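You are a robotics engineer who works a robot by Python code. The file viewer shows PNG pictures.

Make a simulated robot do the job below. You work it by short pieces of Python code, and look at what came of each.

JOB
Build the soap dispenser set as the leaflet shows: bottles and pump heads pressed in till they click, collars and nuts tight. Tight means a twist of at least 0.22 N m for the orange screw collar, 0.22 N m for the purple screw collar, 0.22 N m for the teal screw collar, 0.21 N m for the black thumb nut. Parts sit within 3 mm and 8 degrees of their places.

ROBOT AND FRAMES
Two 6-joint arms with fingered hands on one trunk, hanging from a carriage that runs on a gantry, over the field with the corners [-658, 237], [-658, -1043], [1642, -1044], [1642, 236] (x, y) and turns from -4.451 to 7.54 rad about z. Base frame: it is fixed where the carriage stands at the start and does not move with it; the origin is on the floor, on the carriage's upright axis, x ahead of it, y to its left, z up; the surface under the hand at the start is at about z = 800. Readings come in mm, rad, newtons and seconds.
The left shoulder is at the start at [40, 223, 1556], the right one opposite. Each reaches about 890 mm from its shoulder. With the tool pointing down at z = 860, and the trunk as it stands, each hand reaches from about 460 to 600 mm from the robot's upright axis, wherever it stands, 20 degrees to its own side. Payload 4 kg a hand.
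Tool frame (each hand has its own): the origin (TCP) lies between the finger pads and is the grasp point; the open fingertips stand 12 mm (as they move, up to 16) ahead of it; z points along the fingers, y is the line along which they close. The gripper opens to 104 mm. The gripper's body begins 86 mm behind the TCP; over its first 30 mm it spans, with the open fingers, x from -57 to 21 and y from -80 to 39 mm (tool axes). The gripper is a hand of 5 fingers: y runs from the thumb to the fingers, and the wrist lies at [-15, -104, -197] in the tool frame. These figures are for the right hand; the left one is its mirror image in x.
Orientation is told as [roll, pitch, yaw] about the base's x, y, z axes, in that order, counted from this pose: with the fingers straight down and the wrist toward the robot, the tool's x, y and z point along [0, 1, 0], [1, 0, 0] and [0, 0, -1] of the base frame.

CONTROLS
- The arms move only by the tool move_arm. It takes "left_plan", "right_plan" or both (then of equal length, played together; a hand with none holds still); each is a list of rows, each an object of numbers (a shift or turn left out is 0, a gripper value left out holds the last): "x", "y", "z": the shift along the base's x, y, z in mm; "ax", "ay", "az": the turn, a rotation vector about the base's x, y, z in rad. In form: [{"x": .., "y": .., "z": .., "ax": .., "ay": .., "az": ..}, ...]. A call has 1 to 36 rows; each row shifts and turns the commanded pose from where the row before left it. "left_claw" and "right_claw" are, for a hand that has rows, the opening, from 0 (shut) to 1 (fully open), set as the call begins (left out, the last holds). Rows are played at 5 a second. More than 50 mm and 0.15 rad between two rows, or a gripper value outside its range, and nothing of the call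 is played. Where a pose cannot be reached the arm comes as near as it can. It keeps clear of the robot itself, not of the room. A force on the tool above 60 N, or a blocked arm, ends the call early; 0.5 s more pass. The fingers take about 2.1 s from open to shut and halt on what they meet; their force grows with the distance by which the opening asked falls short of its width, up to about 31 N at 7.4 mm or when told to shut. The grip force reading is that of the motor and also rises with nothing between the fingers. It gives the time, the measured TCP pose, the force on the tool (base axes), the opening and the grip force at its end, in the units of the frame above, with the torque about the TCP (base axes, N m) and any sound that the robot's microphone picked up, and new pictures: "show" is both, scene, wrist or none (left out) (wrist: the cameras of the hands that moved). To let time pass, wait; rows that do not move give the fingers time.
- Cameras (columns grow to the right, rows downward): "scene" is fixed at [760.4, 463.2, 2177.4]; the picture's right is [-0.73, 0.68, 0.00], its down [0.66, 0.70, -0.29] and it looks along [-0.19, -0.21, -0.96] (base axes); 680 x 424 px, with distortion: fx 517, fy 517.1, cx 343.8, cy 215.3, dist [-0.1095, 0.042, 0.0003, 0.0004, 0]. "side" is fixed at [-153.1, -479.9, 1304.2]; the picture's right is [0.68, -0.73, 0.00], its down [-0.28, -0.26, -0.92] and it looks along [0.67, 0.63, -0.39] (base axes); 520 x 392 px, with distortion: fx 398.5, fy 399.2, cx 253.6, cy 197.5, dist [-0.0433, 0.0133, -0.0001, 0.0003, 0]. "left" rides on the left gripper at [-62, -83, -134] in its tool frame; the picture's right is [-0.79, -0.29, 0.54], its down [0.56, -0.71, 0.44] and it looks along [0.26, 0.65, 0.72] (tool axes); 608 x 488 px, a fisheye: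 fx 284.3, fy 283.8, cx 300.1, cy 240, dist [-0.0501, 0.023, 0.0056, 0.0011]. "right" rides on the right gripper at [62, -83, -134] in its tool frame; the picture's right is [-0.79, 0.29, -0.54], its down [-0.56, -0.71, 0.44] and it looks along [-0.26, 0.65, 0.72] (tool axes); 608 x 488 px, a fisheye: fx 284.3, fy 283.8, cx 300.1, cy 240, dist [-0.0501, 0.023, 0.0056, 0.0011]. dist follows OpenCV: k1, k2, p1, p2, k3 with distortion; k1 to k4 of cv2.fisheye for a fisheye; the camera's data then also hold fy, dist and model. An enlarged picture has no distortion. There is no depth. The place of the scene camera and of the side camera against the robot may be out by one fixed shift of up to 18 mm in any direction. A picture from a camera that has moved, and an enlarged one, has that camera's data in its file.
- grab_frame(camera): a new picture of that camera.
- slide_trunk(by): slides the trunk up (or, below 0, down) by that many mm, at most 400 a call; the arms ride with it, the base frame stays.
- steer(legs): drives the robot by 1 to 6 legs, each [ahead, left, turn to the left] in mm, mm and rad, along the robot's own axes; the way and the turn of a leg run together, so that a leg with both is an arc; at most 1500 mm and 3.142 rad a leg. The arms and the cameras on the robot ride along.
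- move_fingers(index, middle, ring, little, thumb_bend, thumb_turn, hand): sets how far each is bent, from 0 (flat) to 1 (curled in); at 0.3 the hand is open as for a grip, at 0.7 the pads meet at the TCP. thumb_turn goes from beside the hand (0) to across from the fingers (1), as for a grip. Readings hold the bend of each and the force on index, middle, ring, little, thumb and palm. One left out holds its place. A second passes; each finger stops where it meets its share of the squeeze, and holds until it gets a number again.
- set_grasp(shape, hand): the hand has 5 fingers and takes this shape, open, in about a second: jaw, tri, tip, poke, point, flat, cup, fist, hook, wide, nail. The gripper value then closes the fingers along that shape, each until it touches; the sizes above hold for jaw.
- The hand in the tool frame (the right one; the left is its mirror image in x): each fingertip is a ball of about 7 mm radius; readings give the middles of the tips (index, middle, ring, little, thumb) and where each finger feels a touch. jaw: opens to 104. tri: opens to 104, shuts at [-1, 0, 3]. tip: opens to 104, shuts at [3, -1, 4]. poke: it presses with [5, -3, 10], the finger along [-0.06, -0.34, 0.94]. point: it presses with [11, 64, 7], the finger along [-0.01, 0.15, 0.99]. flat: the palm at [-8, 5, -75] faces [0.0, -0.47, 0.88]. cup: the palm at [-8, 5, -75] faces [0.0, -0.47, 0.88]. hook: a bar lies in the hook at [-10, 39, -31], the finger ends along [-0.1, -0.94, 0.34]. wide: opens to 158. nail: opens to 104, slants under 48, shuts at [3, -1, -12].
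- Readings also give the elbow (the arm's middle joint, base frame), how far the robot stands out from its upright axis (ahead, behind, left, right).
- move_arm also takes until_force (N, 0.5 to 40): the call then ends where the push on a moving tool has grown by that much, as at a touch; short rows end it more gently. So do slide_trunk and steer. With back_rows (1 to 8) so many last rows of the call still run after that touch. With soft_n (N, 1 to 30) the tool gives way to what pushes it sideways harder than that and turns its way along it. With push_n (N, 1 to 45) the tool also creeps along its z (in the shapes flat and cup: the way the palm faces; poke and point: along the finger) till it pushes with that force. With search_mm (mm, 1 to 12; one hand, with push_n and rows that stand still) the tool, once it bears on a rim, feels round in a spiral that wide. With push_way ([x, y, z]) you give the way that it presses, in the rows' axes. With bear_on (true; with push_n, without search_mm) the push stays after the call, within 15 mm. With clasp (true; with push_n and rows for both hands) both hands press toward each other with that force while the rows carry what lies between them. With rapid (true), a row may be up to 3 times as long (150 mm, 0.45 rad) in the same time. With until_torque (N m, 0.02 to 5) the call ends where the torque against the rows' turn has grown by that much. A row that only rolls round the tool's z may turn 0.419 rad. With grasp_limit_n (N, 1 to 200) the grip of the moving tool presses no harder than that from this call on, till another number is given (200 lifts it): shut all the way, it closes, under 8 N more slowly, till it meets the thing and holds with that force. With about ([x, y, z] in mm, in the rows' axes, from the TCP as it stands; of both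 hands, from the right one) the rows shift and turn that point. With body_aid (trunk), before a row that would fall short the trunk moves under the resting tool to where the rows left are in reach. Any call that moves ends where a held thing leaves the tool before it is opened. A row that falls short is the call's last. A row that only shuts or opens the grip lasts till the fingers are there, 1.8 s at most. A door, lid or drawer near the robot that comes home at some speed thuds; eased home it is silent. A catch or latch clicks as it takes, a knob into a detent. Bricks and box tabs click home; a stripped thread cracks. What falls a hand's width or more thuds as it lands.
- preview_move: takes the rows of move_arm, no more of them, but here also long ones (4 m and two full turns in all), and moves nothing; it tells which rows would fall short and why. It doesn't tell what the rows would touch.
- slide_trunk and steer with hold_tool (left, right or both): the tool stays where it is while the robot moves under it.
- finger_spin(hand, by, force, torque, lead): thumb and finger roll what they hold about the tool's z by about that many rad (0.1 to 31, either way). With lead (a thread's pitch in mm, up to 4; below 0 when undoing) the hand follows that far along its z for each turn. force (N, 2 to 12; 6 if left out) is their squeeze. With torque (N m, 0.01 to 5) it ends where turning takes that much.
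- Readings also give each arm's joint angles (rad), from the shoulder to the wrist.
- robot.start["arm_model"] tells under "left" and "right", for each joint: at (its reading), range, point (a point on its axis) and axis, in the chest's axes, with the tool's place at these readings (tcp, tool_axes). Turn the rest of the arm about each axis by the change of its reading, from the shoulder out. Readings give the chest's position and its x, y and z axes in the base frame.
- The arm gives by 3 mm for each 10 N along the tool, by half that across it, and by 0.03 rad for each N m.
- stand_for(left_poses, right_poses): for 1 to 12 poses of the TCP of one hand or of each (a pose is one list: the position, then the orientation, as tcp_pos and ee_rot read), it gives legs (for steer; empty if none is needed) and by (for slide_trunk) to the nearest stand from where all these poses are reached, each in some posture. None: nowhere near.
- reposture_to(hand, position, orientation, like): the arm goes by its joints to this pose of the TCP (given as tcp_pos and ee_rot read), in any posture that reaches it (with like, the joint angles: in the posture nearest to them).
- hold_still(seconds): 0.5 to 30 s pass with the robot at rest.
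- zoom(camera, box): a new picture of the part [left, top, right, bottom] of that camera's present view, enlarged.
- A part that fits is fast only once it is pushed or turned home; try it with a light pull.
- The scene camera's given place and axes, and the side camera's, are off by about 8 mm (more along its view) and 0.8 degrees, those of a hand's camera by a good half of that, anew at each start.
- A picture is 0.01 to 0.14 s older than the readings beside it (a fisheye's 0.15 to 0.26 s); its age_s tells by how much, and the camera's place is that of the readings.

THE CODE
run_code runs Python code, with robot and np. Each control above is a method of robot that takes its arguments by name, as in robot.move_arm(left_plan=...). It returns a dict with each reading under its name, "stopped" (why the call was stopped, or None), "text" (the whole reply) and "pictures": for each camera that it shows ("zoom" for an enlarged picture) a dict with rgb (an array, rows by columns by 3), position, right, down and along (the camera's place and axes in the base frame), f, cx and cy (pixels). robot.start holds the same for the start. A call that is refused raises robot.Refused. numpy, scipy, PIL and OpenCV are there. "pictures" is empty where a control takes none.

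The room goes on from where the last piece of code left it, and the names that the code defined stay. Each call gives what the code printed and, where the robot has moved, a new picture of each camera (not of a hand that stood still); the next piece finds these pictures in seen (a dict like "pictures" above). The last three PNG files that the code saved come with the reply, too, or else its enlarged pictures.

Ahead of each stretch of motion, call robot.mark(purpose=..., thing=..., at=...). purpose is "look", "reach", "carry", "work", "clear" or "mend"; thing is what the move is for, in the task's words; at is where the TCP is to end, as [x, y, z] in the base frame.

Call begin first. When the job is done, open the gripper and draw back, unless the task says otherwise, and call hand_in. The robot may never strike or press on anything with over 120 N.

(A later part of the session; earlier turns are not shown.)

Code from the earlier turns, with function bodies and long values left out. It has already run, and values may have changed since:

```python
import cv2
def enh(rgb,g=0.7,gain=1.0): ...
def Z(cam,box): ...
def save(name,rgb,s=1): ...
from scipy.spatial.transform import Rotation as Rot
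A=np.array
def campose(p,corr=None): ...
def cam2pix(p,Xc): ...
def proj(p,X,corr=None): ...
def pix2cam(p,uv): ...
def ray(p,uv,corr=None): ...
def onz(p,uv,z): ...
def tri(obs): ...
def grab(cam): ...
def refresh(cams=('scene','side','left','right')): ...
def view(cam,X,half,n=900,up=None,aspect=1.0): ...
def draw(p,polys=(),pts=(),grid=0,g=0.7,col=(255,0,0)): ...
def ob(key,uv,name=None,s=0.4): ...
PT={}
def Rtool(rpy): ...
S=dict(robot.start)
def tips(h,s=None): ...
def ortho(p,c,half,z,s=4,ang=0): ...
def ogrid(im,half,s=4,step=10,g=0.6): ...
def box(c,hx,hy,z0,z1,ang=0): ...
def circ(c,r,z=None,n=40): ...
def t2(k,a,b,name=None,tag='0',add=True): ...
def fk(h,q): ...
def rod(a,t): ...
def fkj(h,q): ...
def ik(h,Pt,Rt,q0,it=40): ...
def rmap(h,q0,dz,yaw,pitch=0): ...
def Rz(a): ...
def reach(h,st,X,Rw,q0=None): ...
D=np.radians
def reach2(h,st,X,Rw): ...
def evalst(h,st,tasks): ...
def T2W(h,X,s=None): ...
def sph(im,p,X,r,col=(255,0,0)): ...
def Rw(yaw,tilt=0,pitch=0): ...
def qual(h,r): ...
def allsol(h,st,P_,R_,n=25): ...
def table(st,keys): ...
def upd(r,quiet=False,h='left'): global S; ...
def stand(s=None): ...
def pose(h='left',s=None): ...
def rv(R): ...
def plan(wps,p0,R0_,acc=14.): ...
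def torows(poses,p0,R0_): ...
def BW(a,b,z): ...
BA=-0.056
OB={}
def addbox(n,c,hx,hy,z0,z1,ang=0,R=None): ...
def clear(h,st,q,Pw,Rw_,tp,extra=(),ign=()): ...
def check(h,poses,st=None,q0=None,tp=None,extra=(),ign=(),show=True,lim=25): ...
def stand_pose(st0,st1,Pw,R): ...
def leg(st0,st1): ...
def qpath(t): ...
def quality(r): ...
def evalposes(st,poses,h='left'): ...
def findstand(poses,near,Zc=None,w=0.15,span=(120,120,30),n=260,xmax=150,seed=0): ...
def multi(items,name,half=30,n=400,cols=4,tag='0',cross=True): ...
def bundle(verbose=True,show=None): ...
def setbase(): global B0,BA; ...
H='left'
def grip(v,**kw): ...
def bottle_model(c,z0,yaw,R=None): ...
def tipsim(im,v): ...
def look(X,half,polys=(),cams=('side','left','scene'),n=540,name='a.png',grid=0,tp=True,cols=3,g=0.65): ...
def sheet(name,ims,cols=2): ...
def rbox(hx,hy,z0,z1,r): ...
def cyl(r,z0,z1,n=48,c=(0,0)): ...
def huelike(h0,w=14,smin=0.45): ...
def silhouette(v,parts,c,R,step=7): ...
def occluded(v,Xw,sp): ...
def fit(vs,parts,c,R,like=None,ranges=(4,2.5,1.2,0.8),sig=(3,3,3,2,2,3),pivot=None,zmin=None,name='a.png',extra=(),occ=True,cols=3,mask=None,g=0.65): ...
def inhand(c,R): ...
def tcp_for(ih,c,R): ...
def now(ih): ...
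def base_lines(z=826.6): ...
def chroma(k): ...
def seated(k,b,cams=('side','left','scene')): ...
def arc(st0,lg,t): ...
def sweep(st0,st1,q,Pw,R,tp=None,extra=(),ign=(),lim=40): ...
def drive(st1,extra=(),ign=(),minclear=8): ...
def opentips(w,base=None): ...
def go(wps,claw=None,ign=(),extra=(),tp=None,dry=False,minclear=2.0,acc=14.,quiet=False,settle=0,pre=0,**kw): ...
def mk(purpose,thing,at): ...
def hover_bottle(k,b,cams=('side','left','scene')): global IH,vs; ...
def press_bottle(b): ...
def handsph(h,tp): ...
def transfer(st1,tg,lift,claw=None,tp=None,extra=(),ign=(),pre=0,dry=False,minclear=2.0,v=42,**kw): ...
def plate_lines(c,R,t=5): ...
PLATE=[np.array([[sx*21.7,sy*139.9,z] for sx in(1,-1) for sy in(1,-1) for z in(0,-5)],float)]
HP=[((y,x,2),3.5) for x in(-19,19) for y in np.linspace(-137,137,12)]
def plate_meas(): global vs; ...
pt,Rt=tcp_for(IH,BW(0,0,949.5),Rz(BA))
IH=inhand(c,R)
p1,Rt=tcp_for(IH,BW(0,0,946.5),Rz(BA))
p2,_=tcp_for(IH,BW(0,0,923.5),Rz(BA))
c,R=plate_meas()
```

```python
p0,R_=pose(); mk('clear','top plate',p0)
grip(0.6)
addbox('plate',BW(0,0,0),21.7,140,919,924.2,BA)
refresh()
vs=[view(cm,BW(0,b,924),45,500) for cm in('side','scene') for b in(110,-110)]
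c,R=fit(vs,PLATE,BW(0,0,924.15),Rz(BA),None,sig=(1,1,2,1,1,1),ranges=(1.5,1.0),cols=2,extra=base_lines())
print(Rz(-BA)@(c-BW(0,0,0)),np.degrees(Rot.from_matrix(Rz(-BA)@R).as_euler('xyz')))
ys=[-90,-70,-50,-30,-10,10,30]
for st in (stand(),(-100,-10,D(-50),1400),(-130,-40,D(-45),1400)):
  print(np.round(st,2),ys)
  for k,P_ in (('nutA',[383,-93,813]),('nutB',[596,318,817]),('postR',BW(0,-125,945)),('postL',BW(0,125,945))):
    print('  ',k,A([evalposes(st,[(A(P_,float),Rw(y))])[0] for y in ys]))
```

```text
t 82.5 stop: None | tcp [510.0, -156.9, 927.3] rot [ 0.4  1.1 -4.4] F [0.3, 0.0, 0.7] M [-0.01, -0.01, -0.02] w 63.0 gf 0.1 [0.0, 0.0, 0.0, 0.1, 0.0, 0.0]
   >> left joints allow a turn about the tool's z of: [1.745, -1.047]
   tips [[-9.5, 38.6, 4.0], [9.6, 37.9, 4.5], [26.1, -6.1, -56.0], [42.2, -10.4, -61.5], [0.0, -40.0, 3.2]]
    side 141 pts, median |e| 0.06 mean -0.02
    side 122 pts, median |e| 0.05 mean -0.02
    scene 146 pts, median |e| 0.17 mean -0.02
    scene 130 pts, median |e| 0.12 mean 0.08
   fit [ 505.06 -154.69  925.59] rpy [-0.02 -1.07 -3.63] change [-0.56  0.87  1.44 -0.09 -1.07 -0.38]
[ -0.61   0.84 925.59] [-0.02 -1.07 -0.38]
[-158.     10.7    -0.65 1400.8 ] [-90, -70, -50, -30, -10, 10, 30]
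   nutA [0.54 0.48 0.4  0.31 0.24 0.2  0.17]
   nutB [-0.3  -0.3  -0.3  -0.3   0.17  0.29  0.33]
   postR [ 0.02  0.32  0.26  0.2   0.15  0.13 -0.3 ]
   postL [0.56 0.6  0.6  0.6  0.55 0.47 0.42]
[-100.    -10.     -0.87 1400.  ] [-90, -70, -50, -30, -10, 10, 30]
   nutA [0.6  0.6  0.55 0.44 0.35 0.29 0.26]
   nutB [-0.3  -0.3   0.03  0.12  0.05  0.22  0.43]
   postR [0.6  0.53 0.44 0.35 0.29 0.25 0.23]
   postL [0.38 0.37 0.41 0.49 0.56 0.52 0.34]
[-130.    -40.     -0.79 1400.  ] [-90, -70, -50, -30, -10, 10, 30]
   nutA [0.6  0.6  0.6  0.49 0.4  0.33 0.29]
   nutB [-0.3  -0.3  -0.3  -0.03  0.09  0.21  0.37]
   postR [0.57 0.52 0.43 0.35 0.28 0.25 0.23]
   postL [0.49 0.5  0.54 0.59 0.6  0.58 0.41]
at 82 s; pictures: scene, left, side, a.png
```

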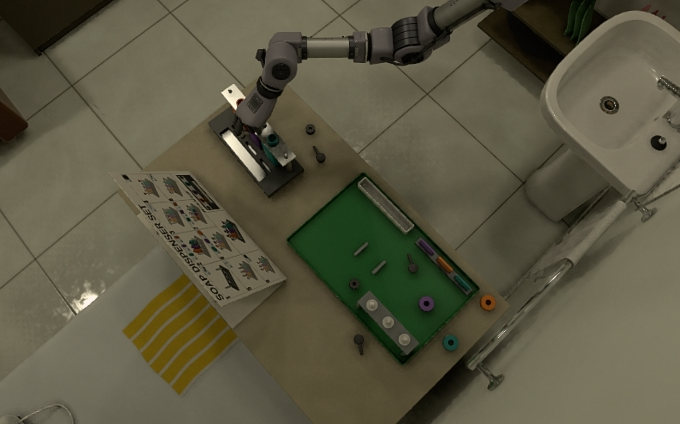

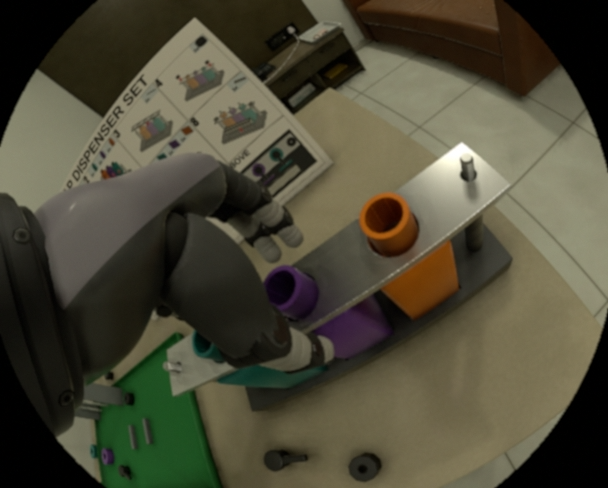

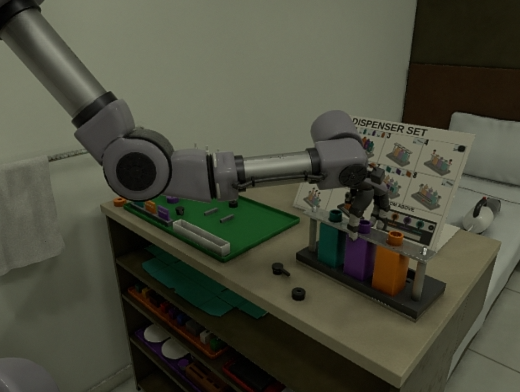

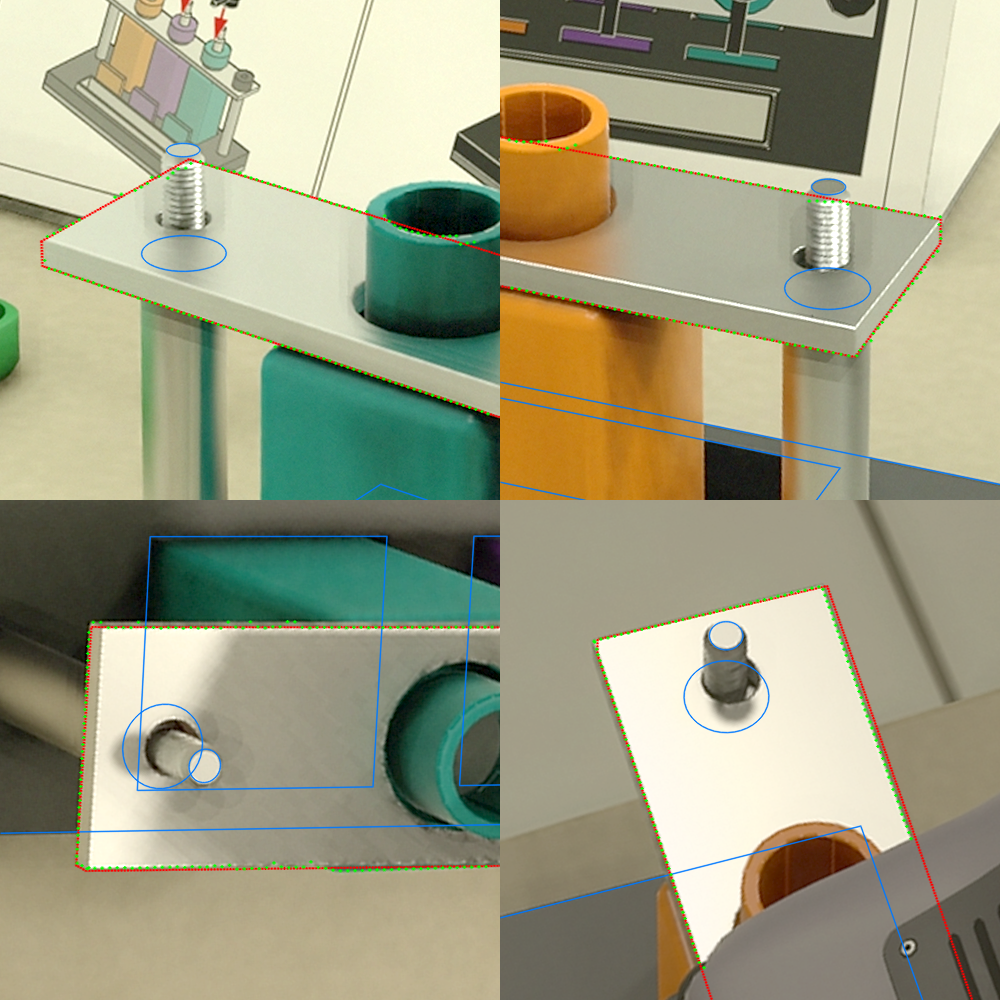

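```python
OB['plate']=(BW(0,0,923),A([21.7,140,2.7]),Rz(BA))
X=PT['nutA']; Rg=Rw(-28)
mk('reach','black thumb nut',[X[0],X[1],814])
go([(p0+[0,0,50],R_,22,25),(A([X[0]+15,X[1]-8,955]),Rw(-22),35,45),(A([X[0],X[1],865]),Rg,30)])
upd(robot.set_grasp(shape='tip',hand='left')); print(S['left_fingertips'],S['left_bend'])
refresh()
v=view('side',T2W('left',[0,0,-40]),100,700); v2=view('left',X,40,700)
im=draw(v,g=0.55)
for X_,r_ in handsph('left',S['left_fingertips']): sph(im,v,T2W('left',X_),r_)
sheet('a.png',[im,draw(v2,[circ(X,13.2),circ(X,4.2),circ(X,13.2,800.7)])])
```

```text
left 11 rows; unreachable [] margins [1.18 0.24 0.76 2.38 0.72 2.33] min|q6| 1.02 max dq 0.15 near: {'purple': (12.6, 'hand27', 0), 'purpleN': (12.0, 'hand11', 4), 'plate': (9.1, 'hand27', 0)}
t 85.0 stop: None | tcp [382.9, -92.5, 864.5] rot [  0.1   0.  -28. ] F [-0.1, -0.3, 0.2] M [-0.01, 0.0, -0.02] w 63.0 gf 0.0 [0.0, 0.1, 0.0, 0.1, 0.1, 0.1]
   >> left joints allow a turn about the tool's z of: [3.142, -0.349]
   off target [-0.05  0.74 -0.5 ] [ 0.1  -0.05  0.04]
t 85.9 stop: None | tcp [383.0, -92.7, 865.0] rot [  0.1   0.  -28. ] F [-0.5, -0.1, -0.2] M [-0.02, -0.01, 0.01] w 95.5 gf 0.1 [0.1, 0.0, 0.0, 0.1, 0.0, 0.0]
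[[-10.7, 58.0, 2.4], [9.7, -3.1, -42.0], [26.1, -6.1, -56.0], [42.2, -10.4, -61.5], [0.2, -58.2, 2.0]] [0.31, 0.9, 0.95, 0.96, 0.34, 0.98]
at 90 s; pictures: scene, left, side, a.png
```

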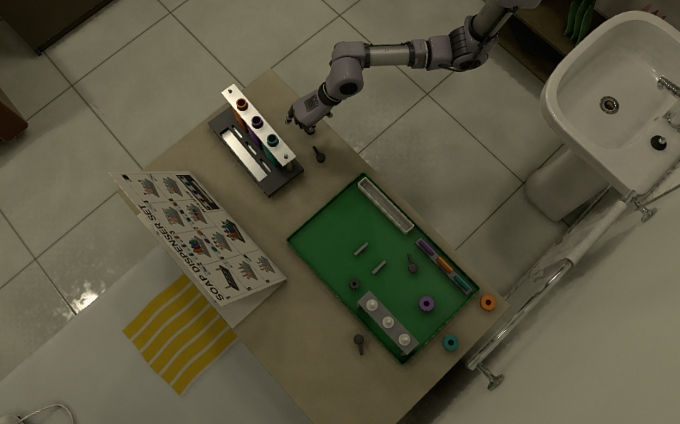

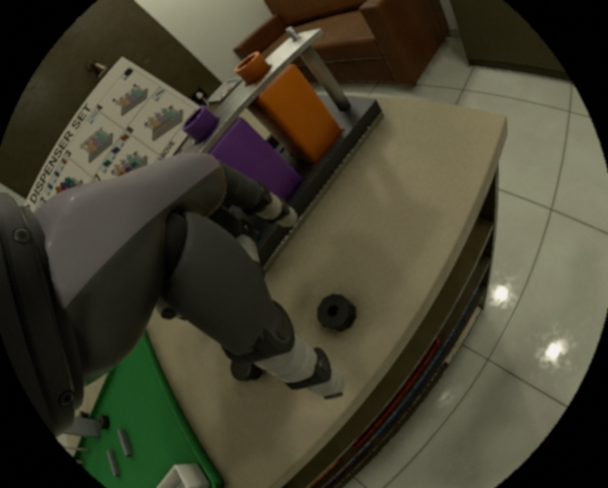

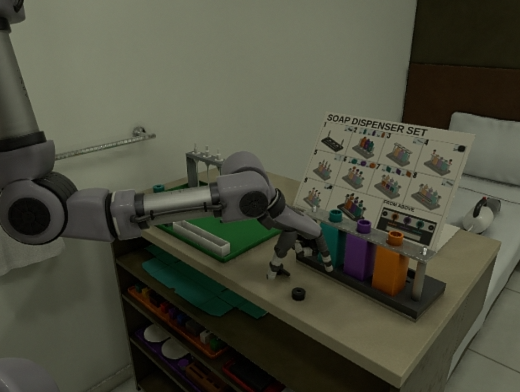

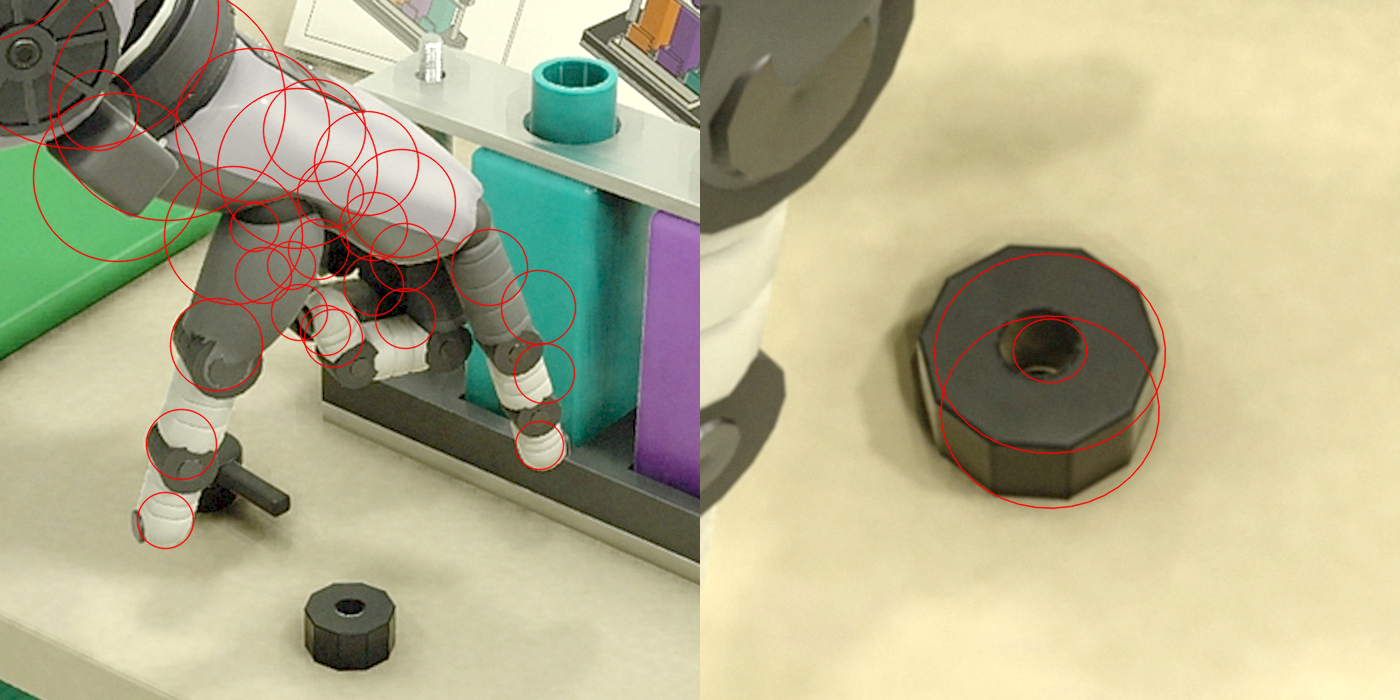

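```python
_hs2=handsph
def handsph(h,tp):
    s=_hs2(h,tp); tp=A(tp,float); sg=1 if h=='left' else -1
    if tp[1,2]<-30:
        t=tp[1]; s[16]=(A([t[0],t[1]+8,t[2]+15]),8.5); s[17]=(A([t[0]+sg*0.5,30,-31.]),8.5); s[18]=(A([sg*10,27,-56.]),10)
    if tp[0,2]>-20:
        t=tp[0]; M=A([-11*sg,24,-72.]); J=A([(t[0]-11*sg)/2,24+0.47*t[1],-33+(t[1]-58)*0.03]); s[12]=((t+J)/2+A([0,2.5,2]),8.5); s[13]=(J,9.5); s[14]=((J+M)/2,10)
    return s
Xn=onz(v2,(338,344),815.0); print(Xn-X)
Xn=(2*Xn+X)/3
Rg=Rw(-20); PIN=A([-3.3,-0.7,3.5])
tg=A([Xn[0],Xn[1],810.2])-Rg@PIN
go([(tg+[0,0,25],Rg,12,10),(tg,Rg,8)],claw=0.42,tp=opentips(44),ign=('nutA',),settle=2,minclear=0.5)
print(S['left_fingertips']); refresh()
vs=look(X-[0,0,5],40,[circ(X,13.2),circ(X,4.2)],cams=('side','left'),n=700)
```

```text
[0.51 1.39 0.19]
left 8 rows; unreachable [] margins [1.18 0.27 0.91 2.49 1.01 2.57] min|q6| 0.85 max dq 0.05 near: {'table': (2.5, 'hand27', 7)}
t 94.7 stop: None | tcp [384.4, -90.2, 813.9] rot [ -0.2  -0.2 -20.3] F [-0.3, 0.2, 0.1] M [0.01, 0.02, -0.03] w 42.9 gf 0.1 [0.1, 0.0, 0.1, 0.0, 0.0, 0.1]
   >> left joints allow a turn about the tool's z of: [2.443, -0.349]
   off target [-0.67 -0.75  0.2 ] [-0.27 -0.08 -0.34]
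[[-8.9, 28.6, 4.0], [9.4, -3.8, -47.0], [26.6, -7.0, -54.7], [42.2, -10.4, -61.5], [-0.5, -28.7, 2.7]]
at 95 s; pictures: scene, left, side, a.png
```

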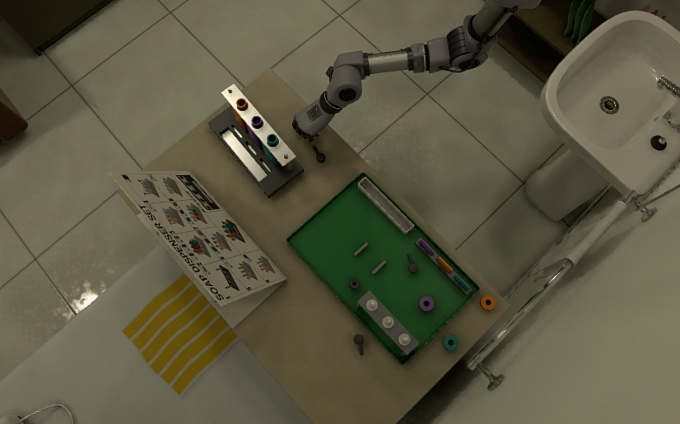

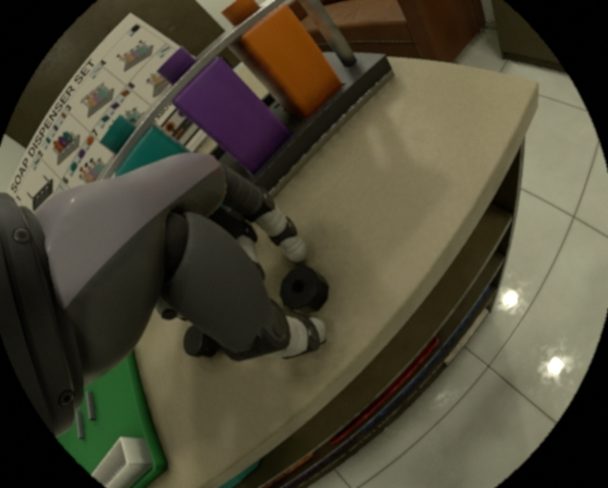

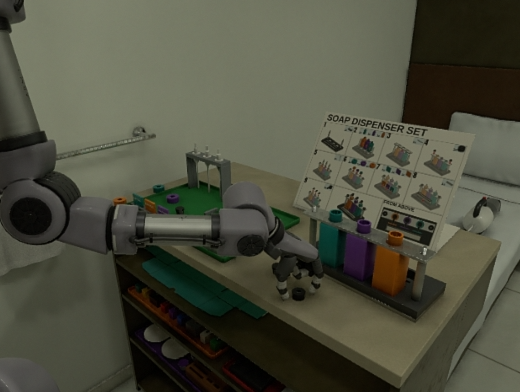

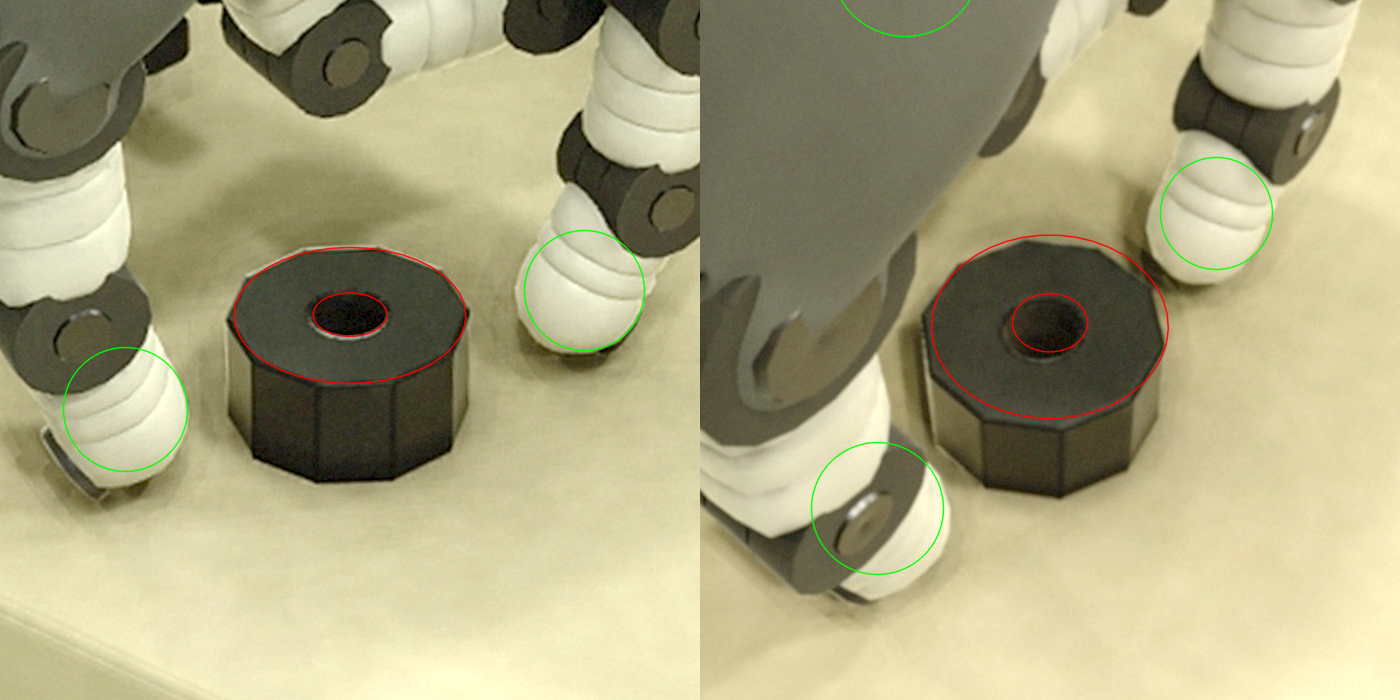

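```python
upd(robot.move_arm(left_plan=[{}]*5,left_claw=0.0,grasp_limit_n=10)); print(S['left_fingertips'])
def poly(r,z0,z1,n=10,ph=0): 
    t=ph+np.arange(n)*2*np.pi/n; return np.r_[np.c_[r*np.cos(t),r*np.sin(t),np.full(n,z0)],np.c_[r*np.cos(t),r*np.sin(t),np.full(n,z1)]]
NUT=[poly(13.6,-14.2,0)]
def dark(rgb):
    a=cv2.GaussianBlur(rgb.astype(np.float32),(0,0),1.0).mean(2); return (np.clip(1-a/np.percentile(a,85),0,1)*1.3).astype(np.float32)
refresh()
vs=[view('side',X-[0,0,5],30,600),view('left',X-[0,0,5],30,600)]
c,R=fit(vs,NUT,X,Rz(D(-82.2)),dark,sig=(2,2,1,3,3,8),ranges=(3,1.5,0.8),pivot=[0,0,-5])
IH=inhand(c,R); print(IH[0])
```

```text
t 97.1 stop: None | tcp [384.3, -90.2, 813.9] rot [ -0.2  -0.2 -20.3] F [0.4, -0.8, -0.6] M [0.03, 0.0, 0.01] w 22.5 gf 9.8 [8.2, 0.0, 0.2, 0.1, 8.5, 0.1]
   >> left joints allow a turn about the tool's z of: [2.443, -0.349]
[[-7.2, 17.4, 4.2], [10.0, -2.5, -57.1], [26.6, -6.0, -64.5], [41.0, -8.7, -68.5], [0.6, -19.0, 3.0]]
    side 57 pts, median |e| 0.11 mean -0.07
    left 54 pts, median |e| 0.07 mean 0.05
   fit [383.05 -90.9  814.78] rpy [ -0.04   0.13 -89.15] change [ 0.1   2.35 -0.03  0.13  0.05 -6.95]
[-1.09 -0.93 -0.88]
at 97 s; pictures: scene, left, side, a.png
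```

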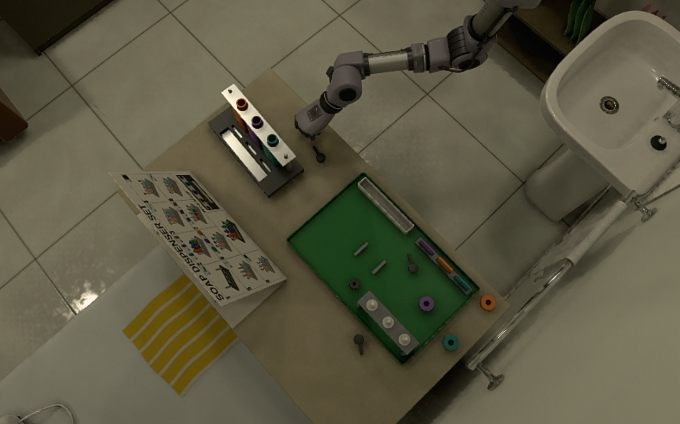

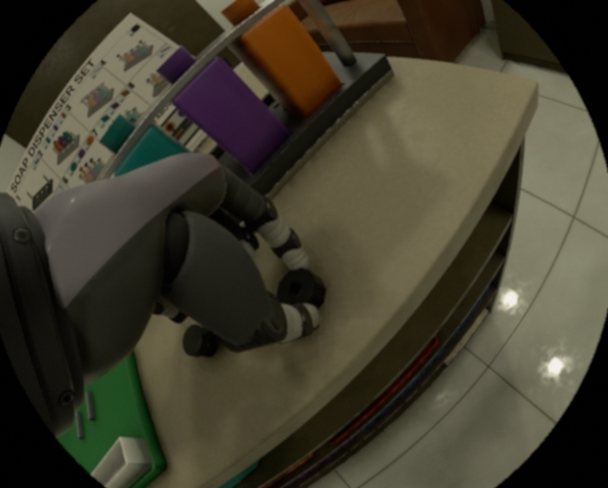

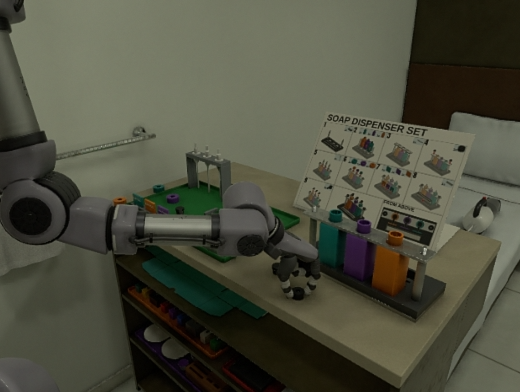

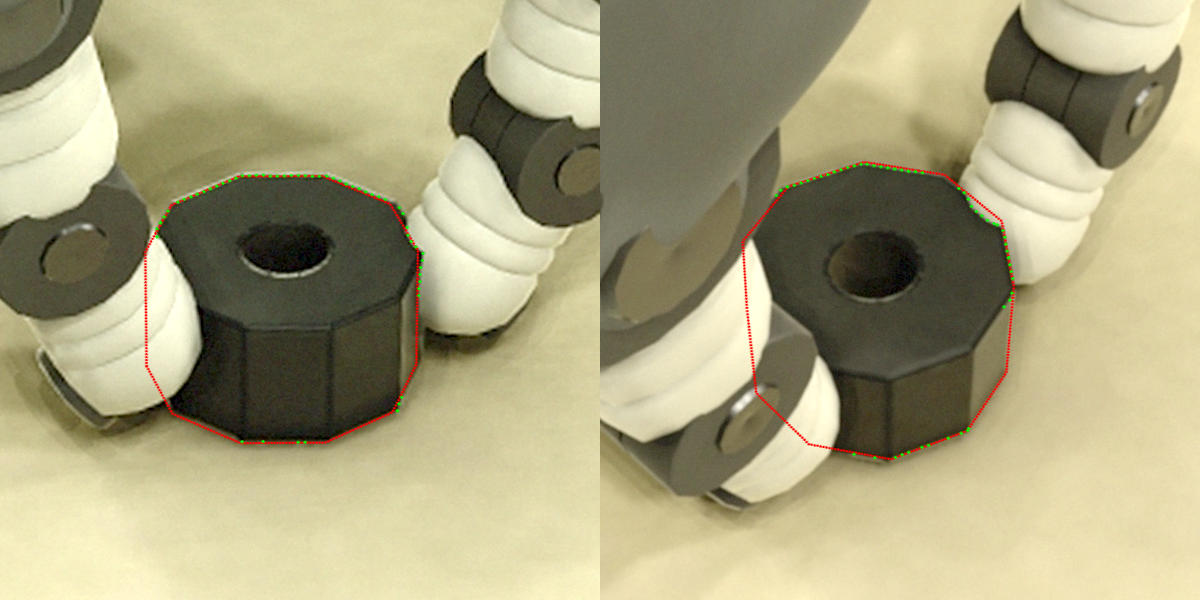

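```python
del OB['nutA']
def stud_lines(b): return [circ(BW(0,b,939.7),3),circ(BW(0,b,938.5),4),circ(BW(0,b,925.6),4)]
HN=[((-1,-1,7),13.5)]
Rt=Rw(-32); Pn=BW(0,-125,939.7+14.2+4); pt=Pn-Rt@IH[0]; p0,R_=pose()
mk('carry','black thumb nut',pt-[0,0,8])
go([(p0+[10,-25,130],Rw(-24),35,70),(pt+[0,0,22],Rt,38,18),(pt,Rt,9)],extra=HN,ign=('table',),settle=2,minclear=0)
def nut_meas(b,cams=('side','left'),name='a.png'):
    global vs,IH
    refresh(); c,R=now(IH)
    vs=[view(cm,(c+BW(0,b,935))/2,30,540) for cm in cams]
    c,R=fit(vs,NUT,c,R,dark,sig=(2,2,2,2,2,6),ranges=(3,1.5,0.8),pivot=[0,0,-5],extra=stud_lines(b),name=name)
    print('nut bottom off the stud top',c+R@[0,0,-14.2]-BW(0,b,939.7),'in hand',inhand(c,R)[0]); return c,R
c,R=nut_meas(-125,cams=('side','left','scene'))
```

```text
left 14 rows; unreachable [] margins [1.19 0.19 0.84 2.5  0.79 2.61] min|q6| 0.88 max dq 0.15 near: {'orangeN': (13.2, 'held', 8), 'plate': (10.8, 'held', 13), 'postR': (-3.5, 'held', 13)}
Traceback (most recent call last):
  File "code64", line 7, in <module>
    go([(p0+[10,-25,130],Rw(-24),35,70),(pt+[0,0,22],Rt,38,18),(pt,Rt,9)],extra=HN,ign=('table',),settle=2,minclear=0)
    ~~^^^^^^^^^^^^^^^^^^^^^^^^^^^^^^^^^^^^^^^^^^^^^^^^^^^^^^^^^^^^^^^^^^^^^^^^^^^^^^^^^^^^^^^^^^^^^^^^^^^^^^^^^^^^^^^^
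  File "code39", line 8, in go
    assert mc>minclear,'clearance %.1f'%mc
           ^^^^^^^^^^^
AssertionError: clearance -3.5
at 97 s; pictures: none, as the robot has not moved
```

```python
HN=[((-1+6.5*np.cos(t),-1+6.5*np.sin(t),6.2),7.1) for t in np.arange(6)*np.pi/3]
go([(p0+[10,-25,130],Rw(-24),35,70),(pt+[0,0,22],Rt,38,18),(pt,Rt,9)],extra=HN,ign=('table',),settle=2,minclear=0)
def nut_meas(b,cams=('side','left'),name='a.png'):
    global vs,IH
    refresh(); c,R=now(IH)
    vs=[view(cm,(c+BW(0,b,935))/2,30,540) for cm in cams]
    c,R=fit(vs,NUT,c,R,dark,sig=(2,2,2,2,2,6),ranges=(3,1.5,0.8),pivot=[0,0,-5],extra=stud_lines(b),name=name)
    print('nut bottom off the stud top',c+R@[0,0,-14.2]-BW(0,b,939.7),'in hand',inhand(c,R)[0]); return c,R
c,R=nut_meas(-125,cams=('side','left','scene'))
```

```text
left 14 rows; unreachable [] margins [1.19 0.19 0.84 2.5  0.79 2.61] min|q6| 0.88 max dq 0.15 near: {'orangeN': (16.3, 'held', 8), 'postR': (3.7, 'held', 13), 'plate': (18.0, 'held', 13)}
Traceback (most recent call last):
  File "code65", line 3, in <module>
    go([(p0+[10,-25,130],Rw(-24),35,70),(pt+[0,0,22],Rt,38,18),(pt,Rt,9)],extra=HN,ign=('table',),settle=2,minclear=0)
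    ~~^^^^^^^^^^^^^^^^^^^^^^^^^^^^^^^^^^^^^^^^^^^^^^^^^^^^^^^^^^^^^^^^^^^^^^^^^^^^^^^^^^^^^^^^^^^^^^^^^^^^^^^^^^^^^^^^
  File "code39", line 9, in go
    pv=robot.preview_move(left_plan=rows)['text']; assert 'every row is in reach' in pv,pv
                                                          ^^^^^^^^^^^^^^^^^^^^^^^^^^^^^
AssertionError: left hand would fall short: row 6, 7, 8, 9, 10, 11 (row 6: the arm would meet the robot's body; short by 9.0 mm and 0.0 rad; another posture of the arm reaches the last pose; with body_aid the robot looks for a place from which the rows are in reach)
left fingertips at the last pose, as now bent (base frame): [[510.0, -295.0, 953.0], [502.0, -270.0, 1014.0], [508.0, -254.0, 1021.0], [514.0, -239.0, 1026.0], [483.0, -269.0, 954.0]]
at 97 s; pictures: scene, side
```

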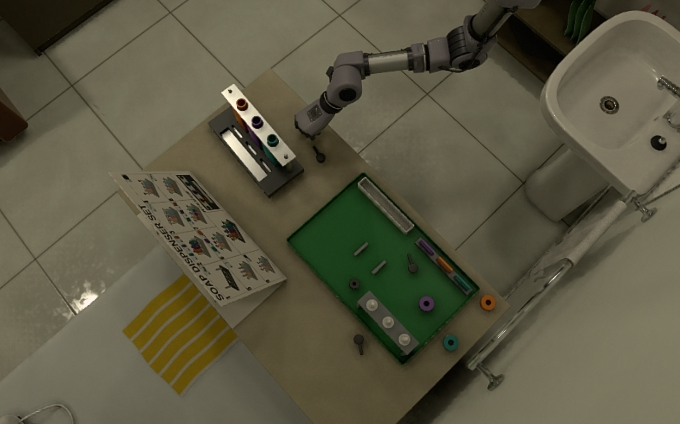

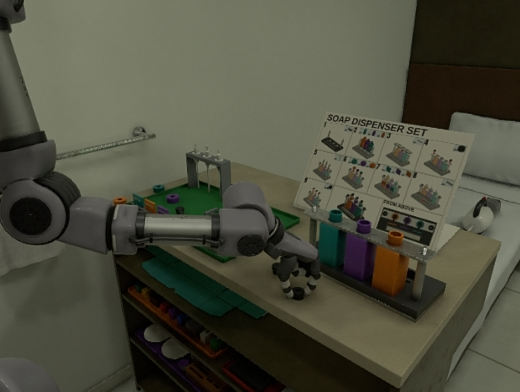

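```python
def pv(wps):
    p0,R_=pose(); ps=plan(wps,p0,R_); t=robot.preview_move(left_plan=torows(ps,p0,R_))['text'].splitlines()[0]; q=A(S['left_joint angles']); qs=[]
    for P_,R in ps: q=reach(H,stand(),P_,R,q)[0]; qs.append(q)
    qs=A(qs); print(t); print('  q1',qs[:,0],'\n  q2',qs[:,1])
pv([(p0+[10,-25,130],Rw(-24),35,70),(pt+[0,0,22],Rt,38,18),(pt,Rt,9)])
for y in(-45,-55):
    Rt=Rw(y); pt=Pn-Rt@IH[0]
    pv([(p0+[20,-5,130],Rw(-45),35,70),(pt+[0,0,22],Rt,38,18),(pt,Rt,9)])
    q=reach2(H,stand(),pt,Rt)[0]; print(q)
```

```text
left hand would fall short: row 6, 7, 8, 9, 10, 11 (row 6: the arm would meet the robot's body; short by 9.0 mm and 0.0 rad; another posture of the arm reaches the last pose; with body_aid the robot looks for a place from which the rows are in reach)
  q1 [0.03 0.04 0.06 0.1  0.15 0.23 0.32 0.42 0.52 0.62 0.68 0.69 0.7  0.7 ] 
  q2 [-0.13 -0.14 -0.16 -0.17 -0.19 -0.2  -0.21 -0.21 -0.21 -0.21 -0.21 -0.21 -0.2  -0.2 ]
every row is in reach
  q1 [0.03 0.04 0.05 0.08 0.14 0.22 0.31 0.41 0.52 0.62 0.68 0.7  0.71 0.71] 
  q2 [-0.12 -0.1  -0.08 -0.05 -0.04 -0.06 -0.09 -0.12 -0.14 -0.16 -0.16 -0.17 -0.16 -0.16]
[ 0.71 -0.16  0.    0.94 -0.1  -1.   -0.05]
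every row is in reach
  q1 [0.03 0.04 0.05 0.08 0.14 0.22 0.32 0.42 0.53 0.64 0.7  0.72 0.73 0.73] 
  q2 [-0.12 -0.1  -0.08 -0.05 -0.04 -0.05 -0.07 -0.09 -0.11 -0.13 -0.13 -0.13 -0.13 -0.13]
[ 0.73 -0.13  0.    0.93  0.06 -1.03 -0.27]
at 97 s; pictures: scene, side
```

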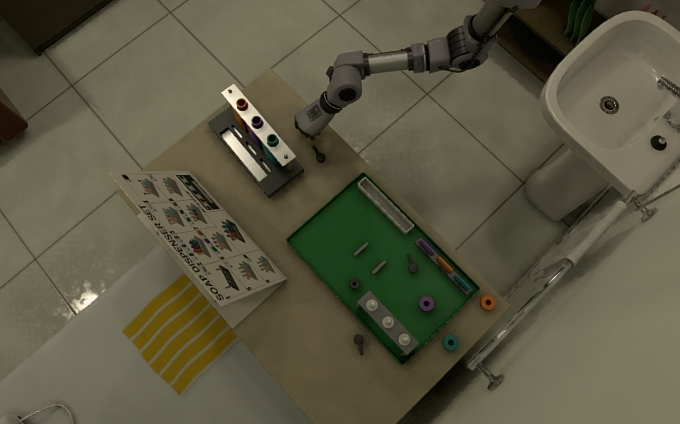

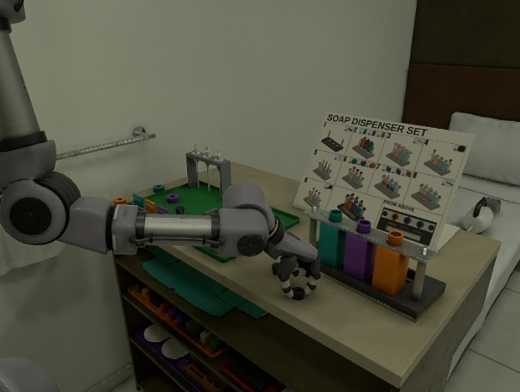

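```python
def quality(r):
    q,ok,mar,sv=r
    if not ok or q[5]>0: return -0.3
    return min(mar,2.0*(sv-0.05),0.6,1.3*(q[1]+0.18+0.15*max(0,q[0]-0.3))+0.1)
Rt=Rw(-43); pt=Pn-Rt@IH[0]
go([(p0+[20,-5,130],Rw(-43),35,70),(pt+[0,0,22],Rt,38,18),(pt,Rt,9)],extra=HN,ign=('table',),settle=2,minclear=0)
def nut_meas(b,cams=('side','left'),name='a.png'):
    global vs,IH
    refresh(); c,R=now(IH)
    vs=[view(cm,(c+BW(0,b,935))/2,30,540) for cm in cams]
    c,R=fit(vs,NUT,c,R,dark,sig=(2,2,2,2,2,6),ranges=(3,1.5,0.8),pivot=[0,0,-5],extra=stud_lines(b),name=name)
    print('nut bottom off the stud top',c+R@[0,0,-14.2]-BW(0,b,939.7),'in hand',inhand(c,R)[0]); return c,R
c,R=nut_meas(-125,cams=('side','left','scene'))
```

```text
left 14 rows; unreachable [] margins [1.18 0.23 0.78 2.54 0.73 2.65] min|q6| 0.88 max dq 0.16 near: {'orangeN': (15.2, 'held', 8), 'postR': (3.7, 'held', 13), 'plate': (18.0, 'held', 13)}
t 100.4 stop: None | tcp [498.9, -280.7, 957.7] rot [  0.    0.1 -42.6] F [-0.5, 0.3, -0.5] M [0.0, -0.02, 0.03] w 21.7 gf 9.8 [7.7, 0.0, 0.1, 0.0, 7.8, 0.0]
   >> left joints allow a turn about the tool's z of: [0.873, -1.047]
   off target [-1.06 -0.5   0.68] [0.08 0.08 0.37]
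    side 70 pts, median |e| 0.08 mean 0.02
    left 63 pts, median |e| 0.37 mean -0.35
    scene 28 pts, median |e| 0.08 mean 0.00
   fit [ 498.09 -281.68  958.5 ] rpy [  -0.39   -1.15 -111.63] change [ 0.55 -0.93 -0.08 -1.43  0.74 -0.19]
nut bottom off the stud top [-0.64 -1.54  4.6 ] in hand [-1.27  0.06 -0.8 ]
at 100 s; pictures: scene, left, side, a.png
```

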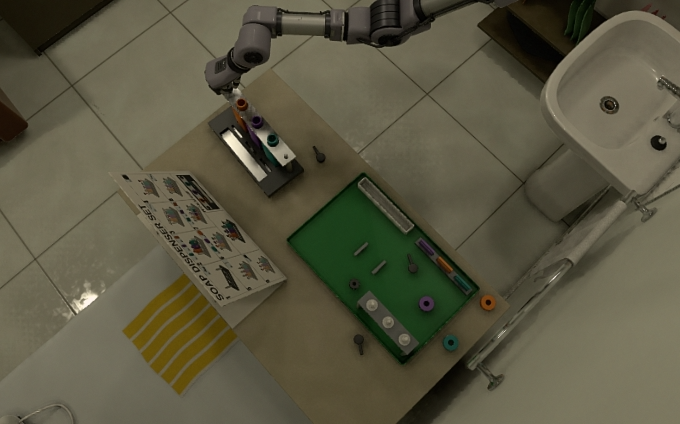

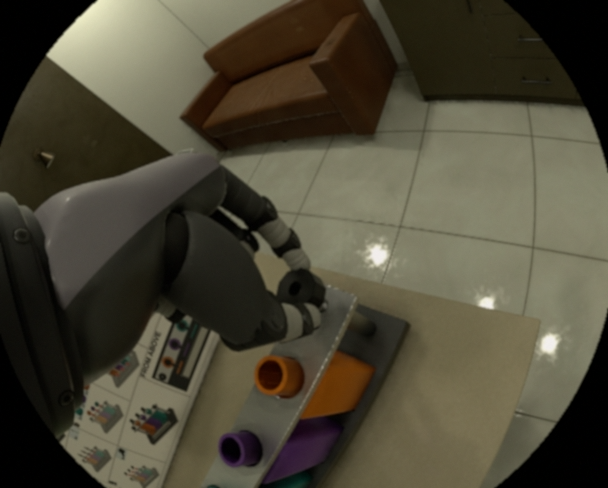

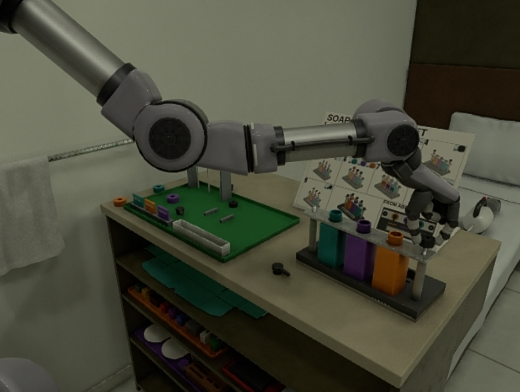

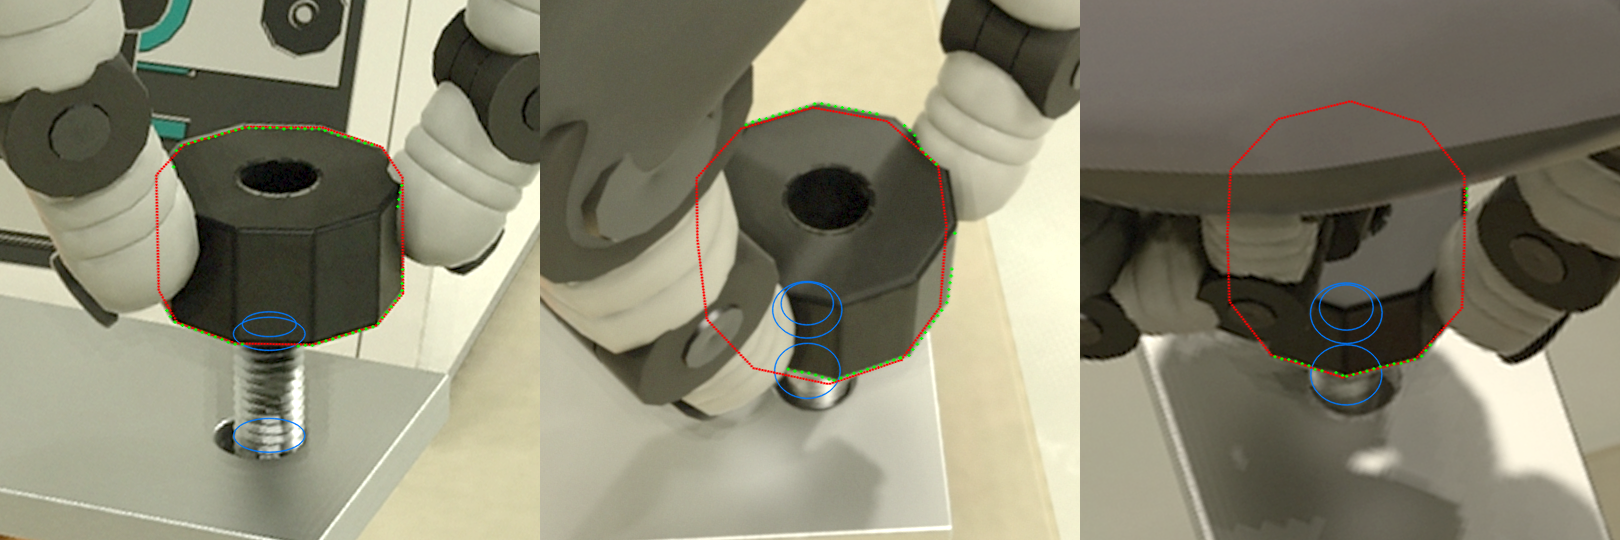

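```python
def nudge(d1,down,force,v=2.5,settle=0,**kw):
    """shift by d1, then straight down until the force grows"""
    p0,R_=pose(); d1=A(d1,float)
    return go([(p0+d1,R_,2,0.8),(p0+d1+[0,0,-down],R_,v)],minclear=-20,acc=3,until_force=force,settle=settle,**kw)
nudge([0.55,1.4,-2],12,3)
IH=inhand(c,R) if False else IH
c,R=nut_meas(-125,cams=('side','scene'))
```

```text
left 7 rows; unreachable [] margins [1.85 0.23 0.85 2.73 1.01 2.99] min|q6| 0.96 max dq 0.01 near: {'postR': (-1.1, 'hand11', 6), 'orangeN': (22.2, 'hand27', 6), 'plate': (6.8, 'hand27', 6), 'orange': (21.2, 'hand27', 6)}
t 102.1 stop: None | tcp [498.9, -279.1, 942.5] rot [  0.    0.1 -42.6] F [-1.0, 0.6, -0.4] M [-0.02, 0.0, 0.0] w 21.7 gf 10.3 [8.2, 0.0, 0.0, 0.1, 8.2, 0.0]
   >> left joints allow a turn about the tool's z of: [0.698, -1.047]
   off target [-0.55  0.2  -1.2 ] [0. 0. 0.]
    side 69 pts, median |e| 0.06 mean 0.03
    scene 24 pts, median |e| 0.09 mean 0.09
   fit [ 498.18 -280.33  944.97] rpy [  -0.34   -1.14 -110.5 ] change [ 0.65 -1.18  1.6  -1.44  0.67  0.94]
nut bottom off the stud top [-0.53 -0.2  -8.92] in hand [-1.39  0.3  -2.48]
at 102 s; pictures: scene, left, side, a.png
```

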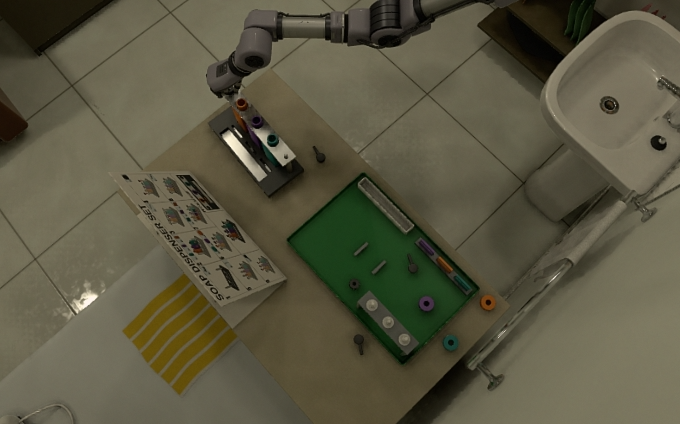

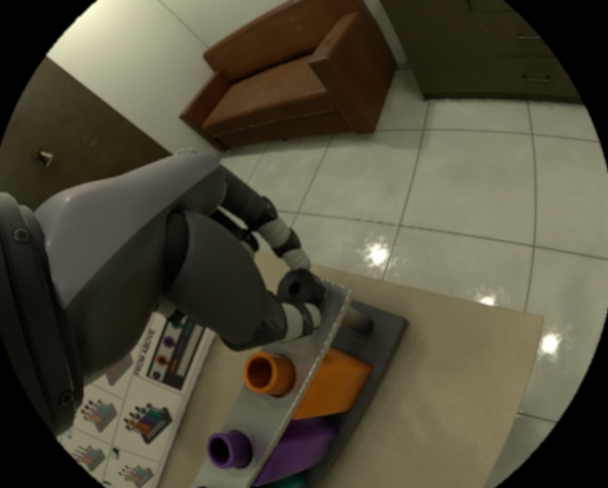

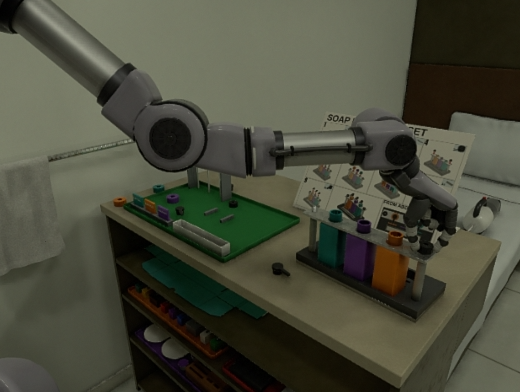

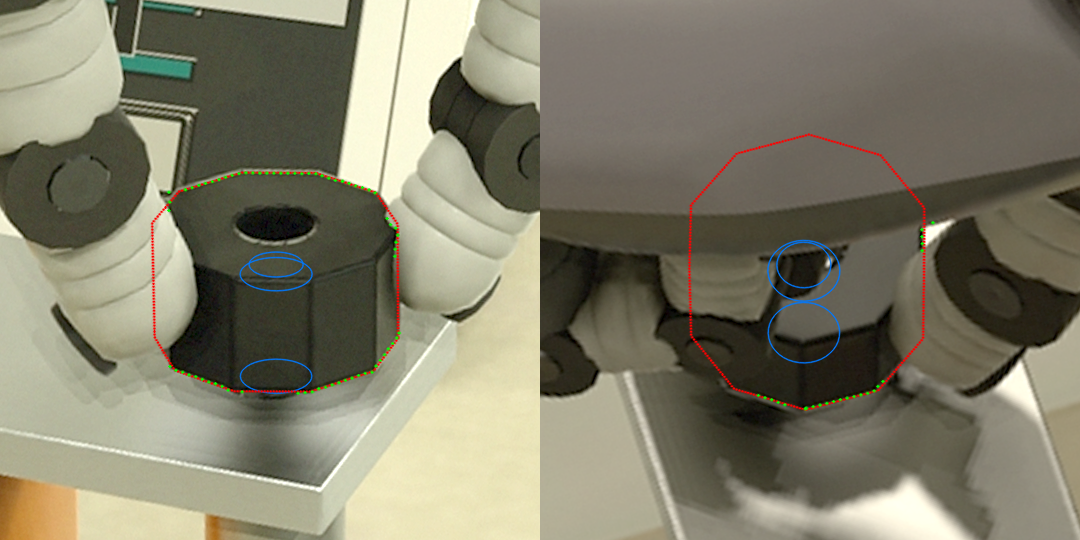

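```python
IH=inhand(c,R)
nudge([0,0,-0.5],6.5,2.5,v=1.5)
c,R=nut_meas(-125,cams=('side','scene'))
```

```text
left 5 rows; unreachable [] margins [1.85 0.23 0.83 2.73 1.06 2.99] min|q6| 0.93 max dq 0.01 near: {'postR': (-1.3, 'hand11', 4), 'orange': (15.7, 'hand27', 4), 'orangeN': (19.3, 'hand28', 4), 'plate': (-1.4, 'hand27', 4)}
t 103.0 stop: stopped in row 2 (left hand): the force on the tool changed by as much as was asked; the commanded pose now lies on the row's line, as far along as the tool got | tcp [499.1, -279.3, 942.4] rot [  0.    0.1 -42.6] F [-0.9, -0.8, 1.2] M [-0.04, 0.01, 0.02] w 22.1 gf 10.1 [8.4, 0.0, 0.1, 0.1, 8.6, 0.1]
   >> left joints allow a turn about the tool's z of: [0.698, -1.047] / stopped in row 2 (left hand): the force on the tool changed by as much as was asked; the commanded pose now lies on the row's line, as far along as the tool got
   off target [ 0.2 -0.2  6.9] [0. 0. 0.]
    side 70 pts, median |e| 0.06 mean 0.01
    scene 23 pts, median |e| 0.12 mean 0.10
   fit [ 498.28 -280.29  944.92] rpy [  -0.4    -1.1  -110.05] change [-0.11  0.25  0.05  0.06  0.05  0.45]
nut bottom off the stud top [-0.45 -0.14 -8.97] in hand [-1.28  0.06 -2.52]
at 103 s; pictures: scene, side, a.png
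```

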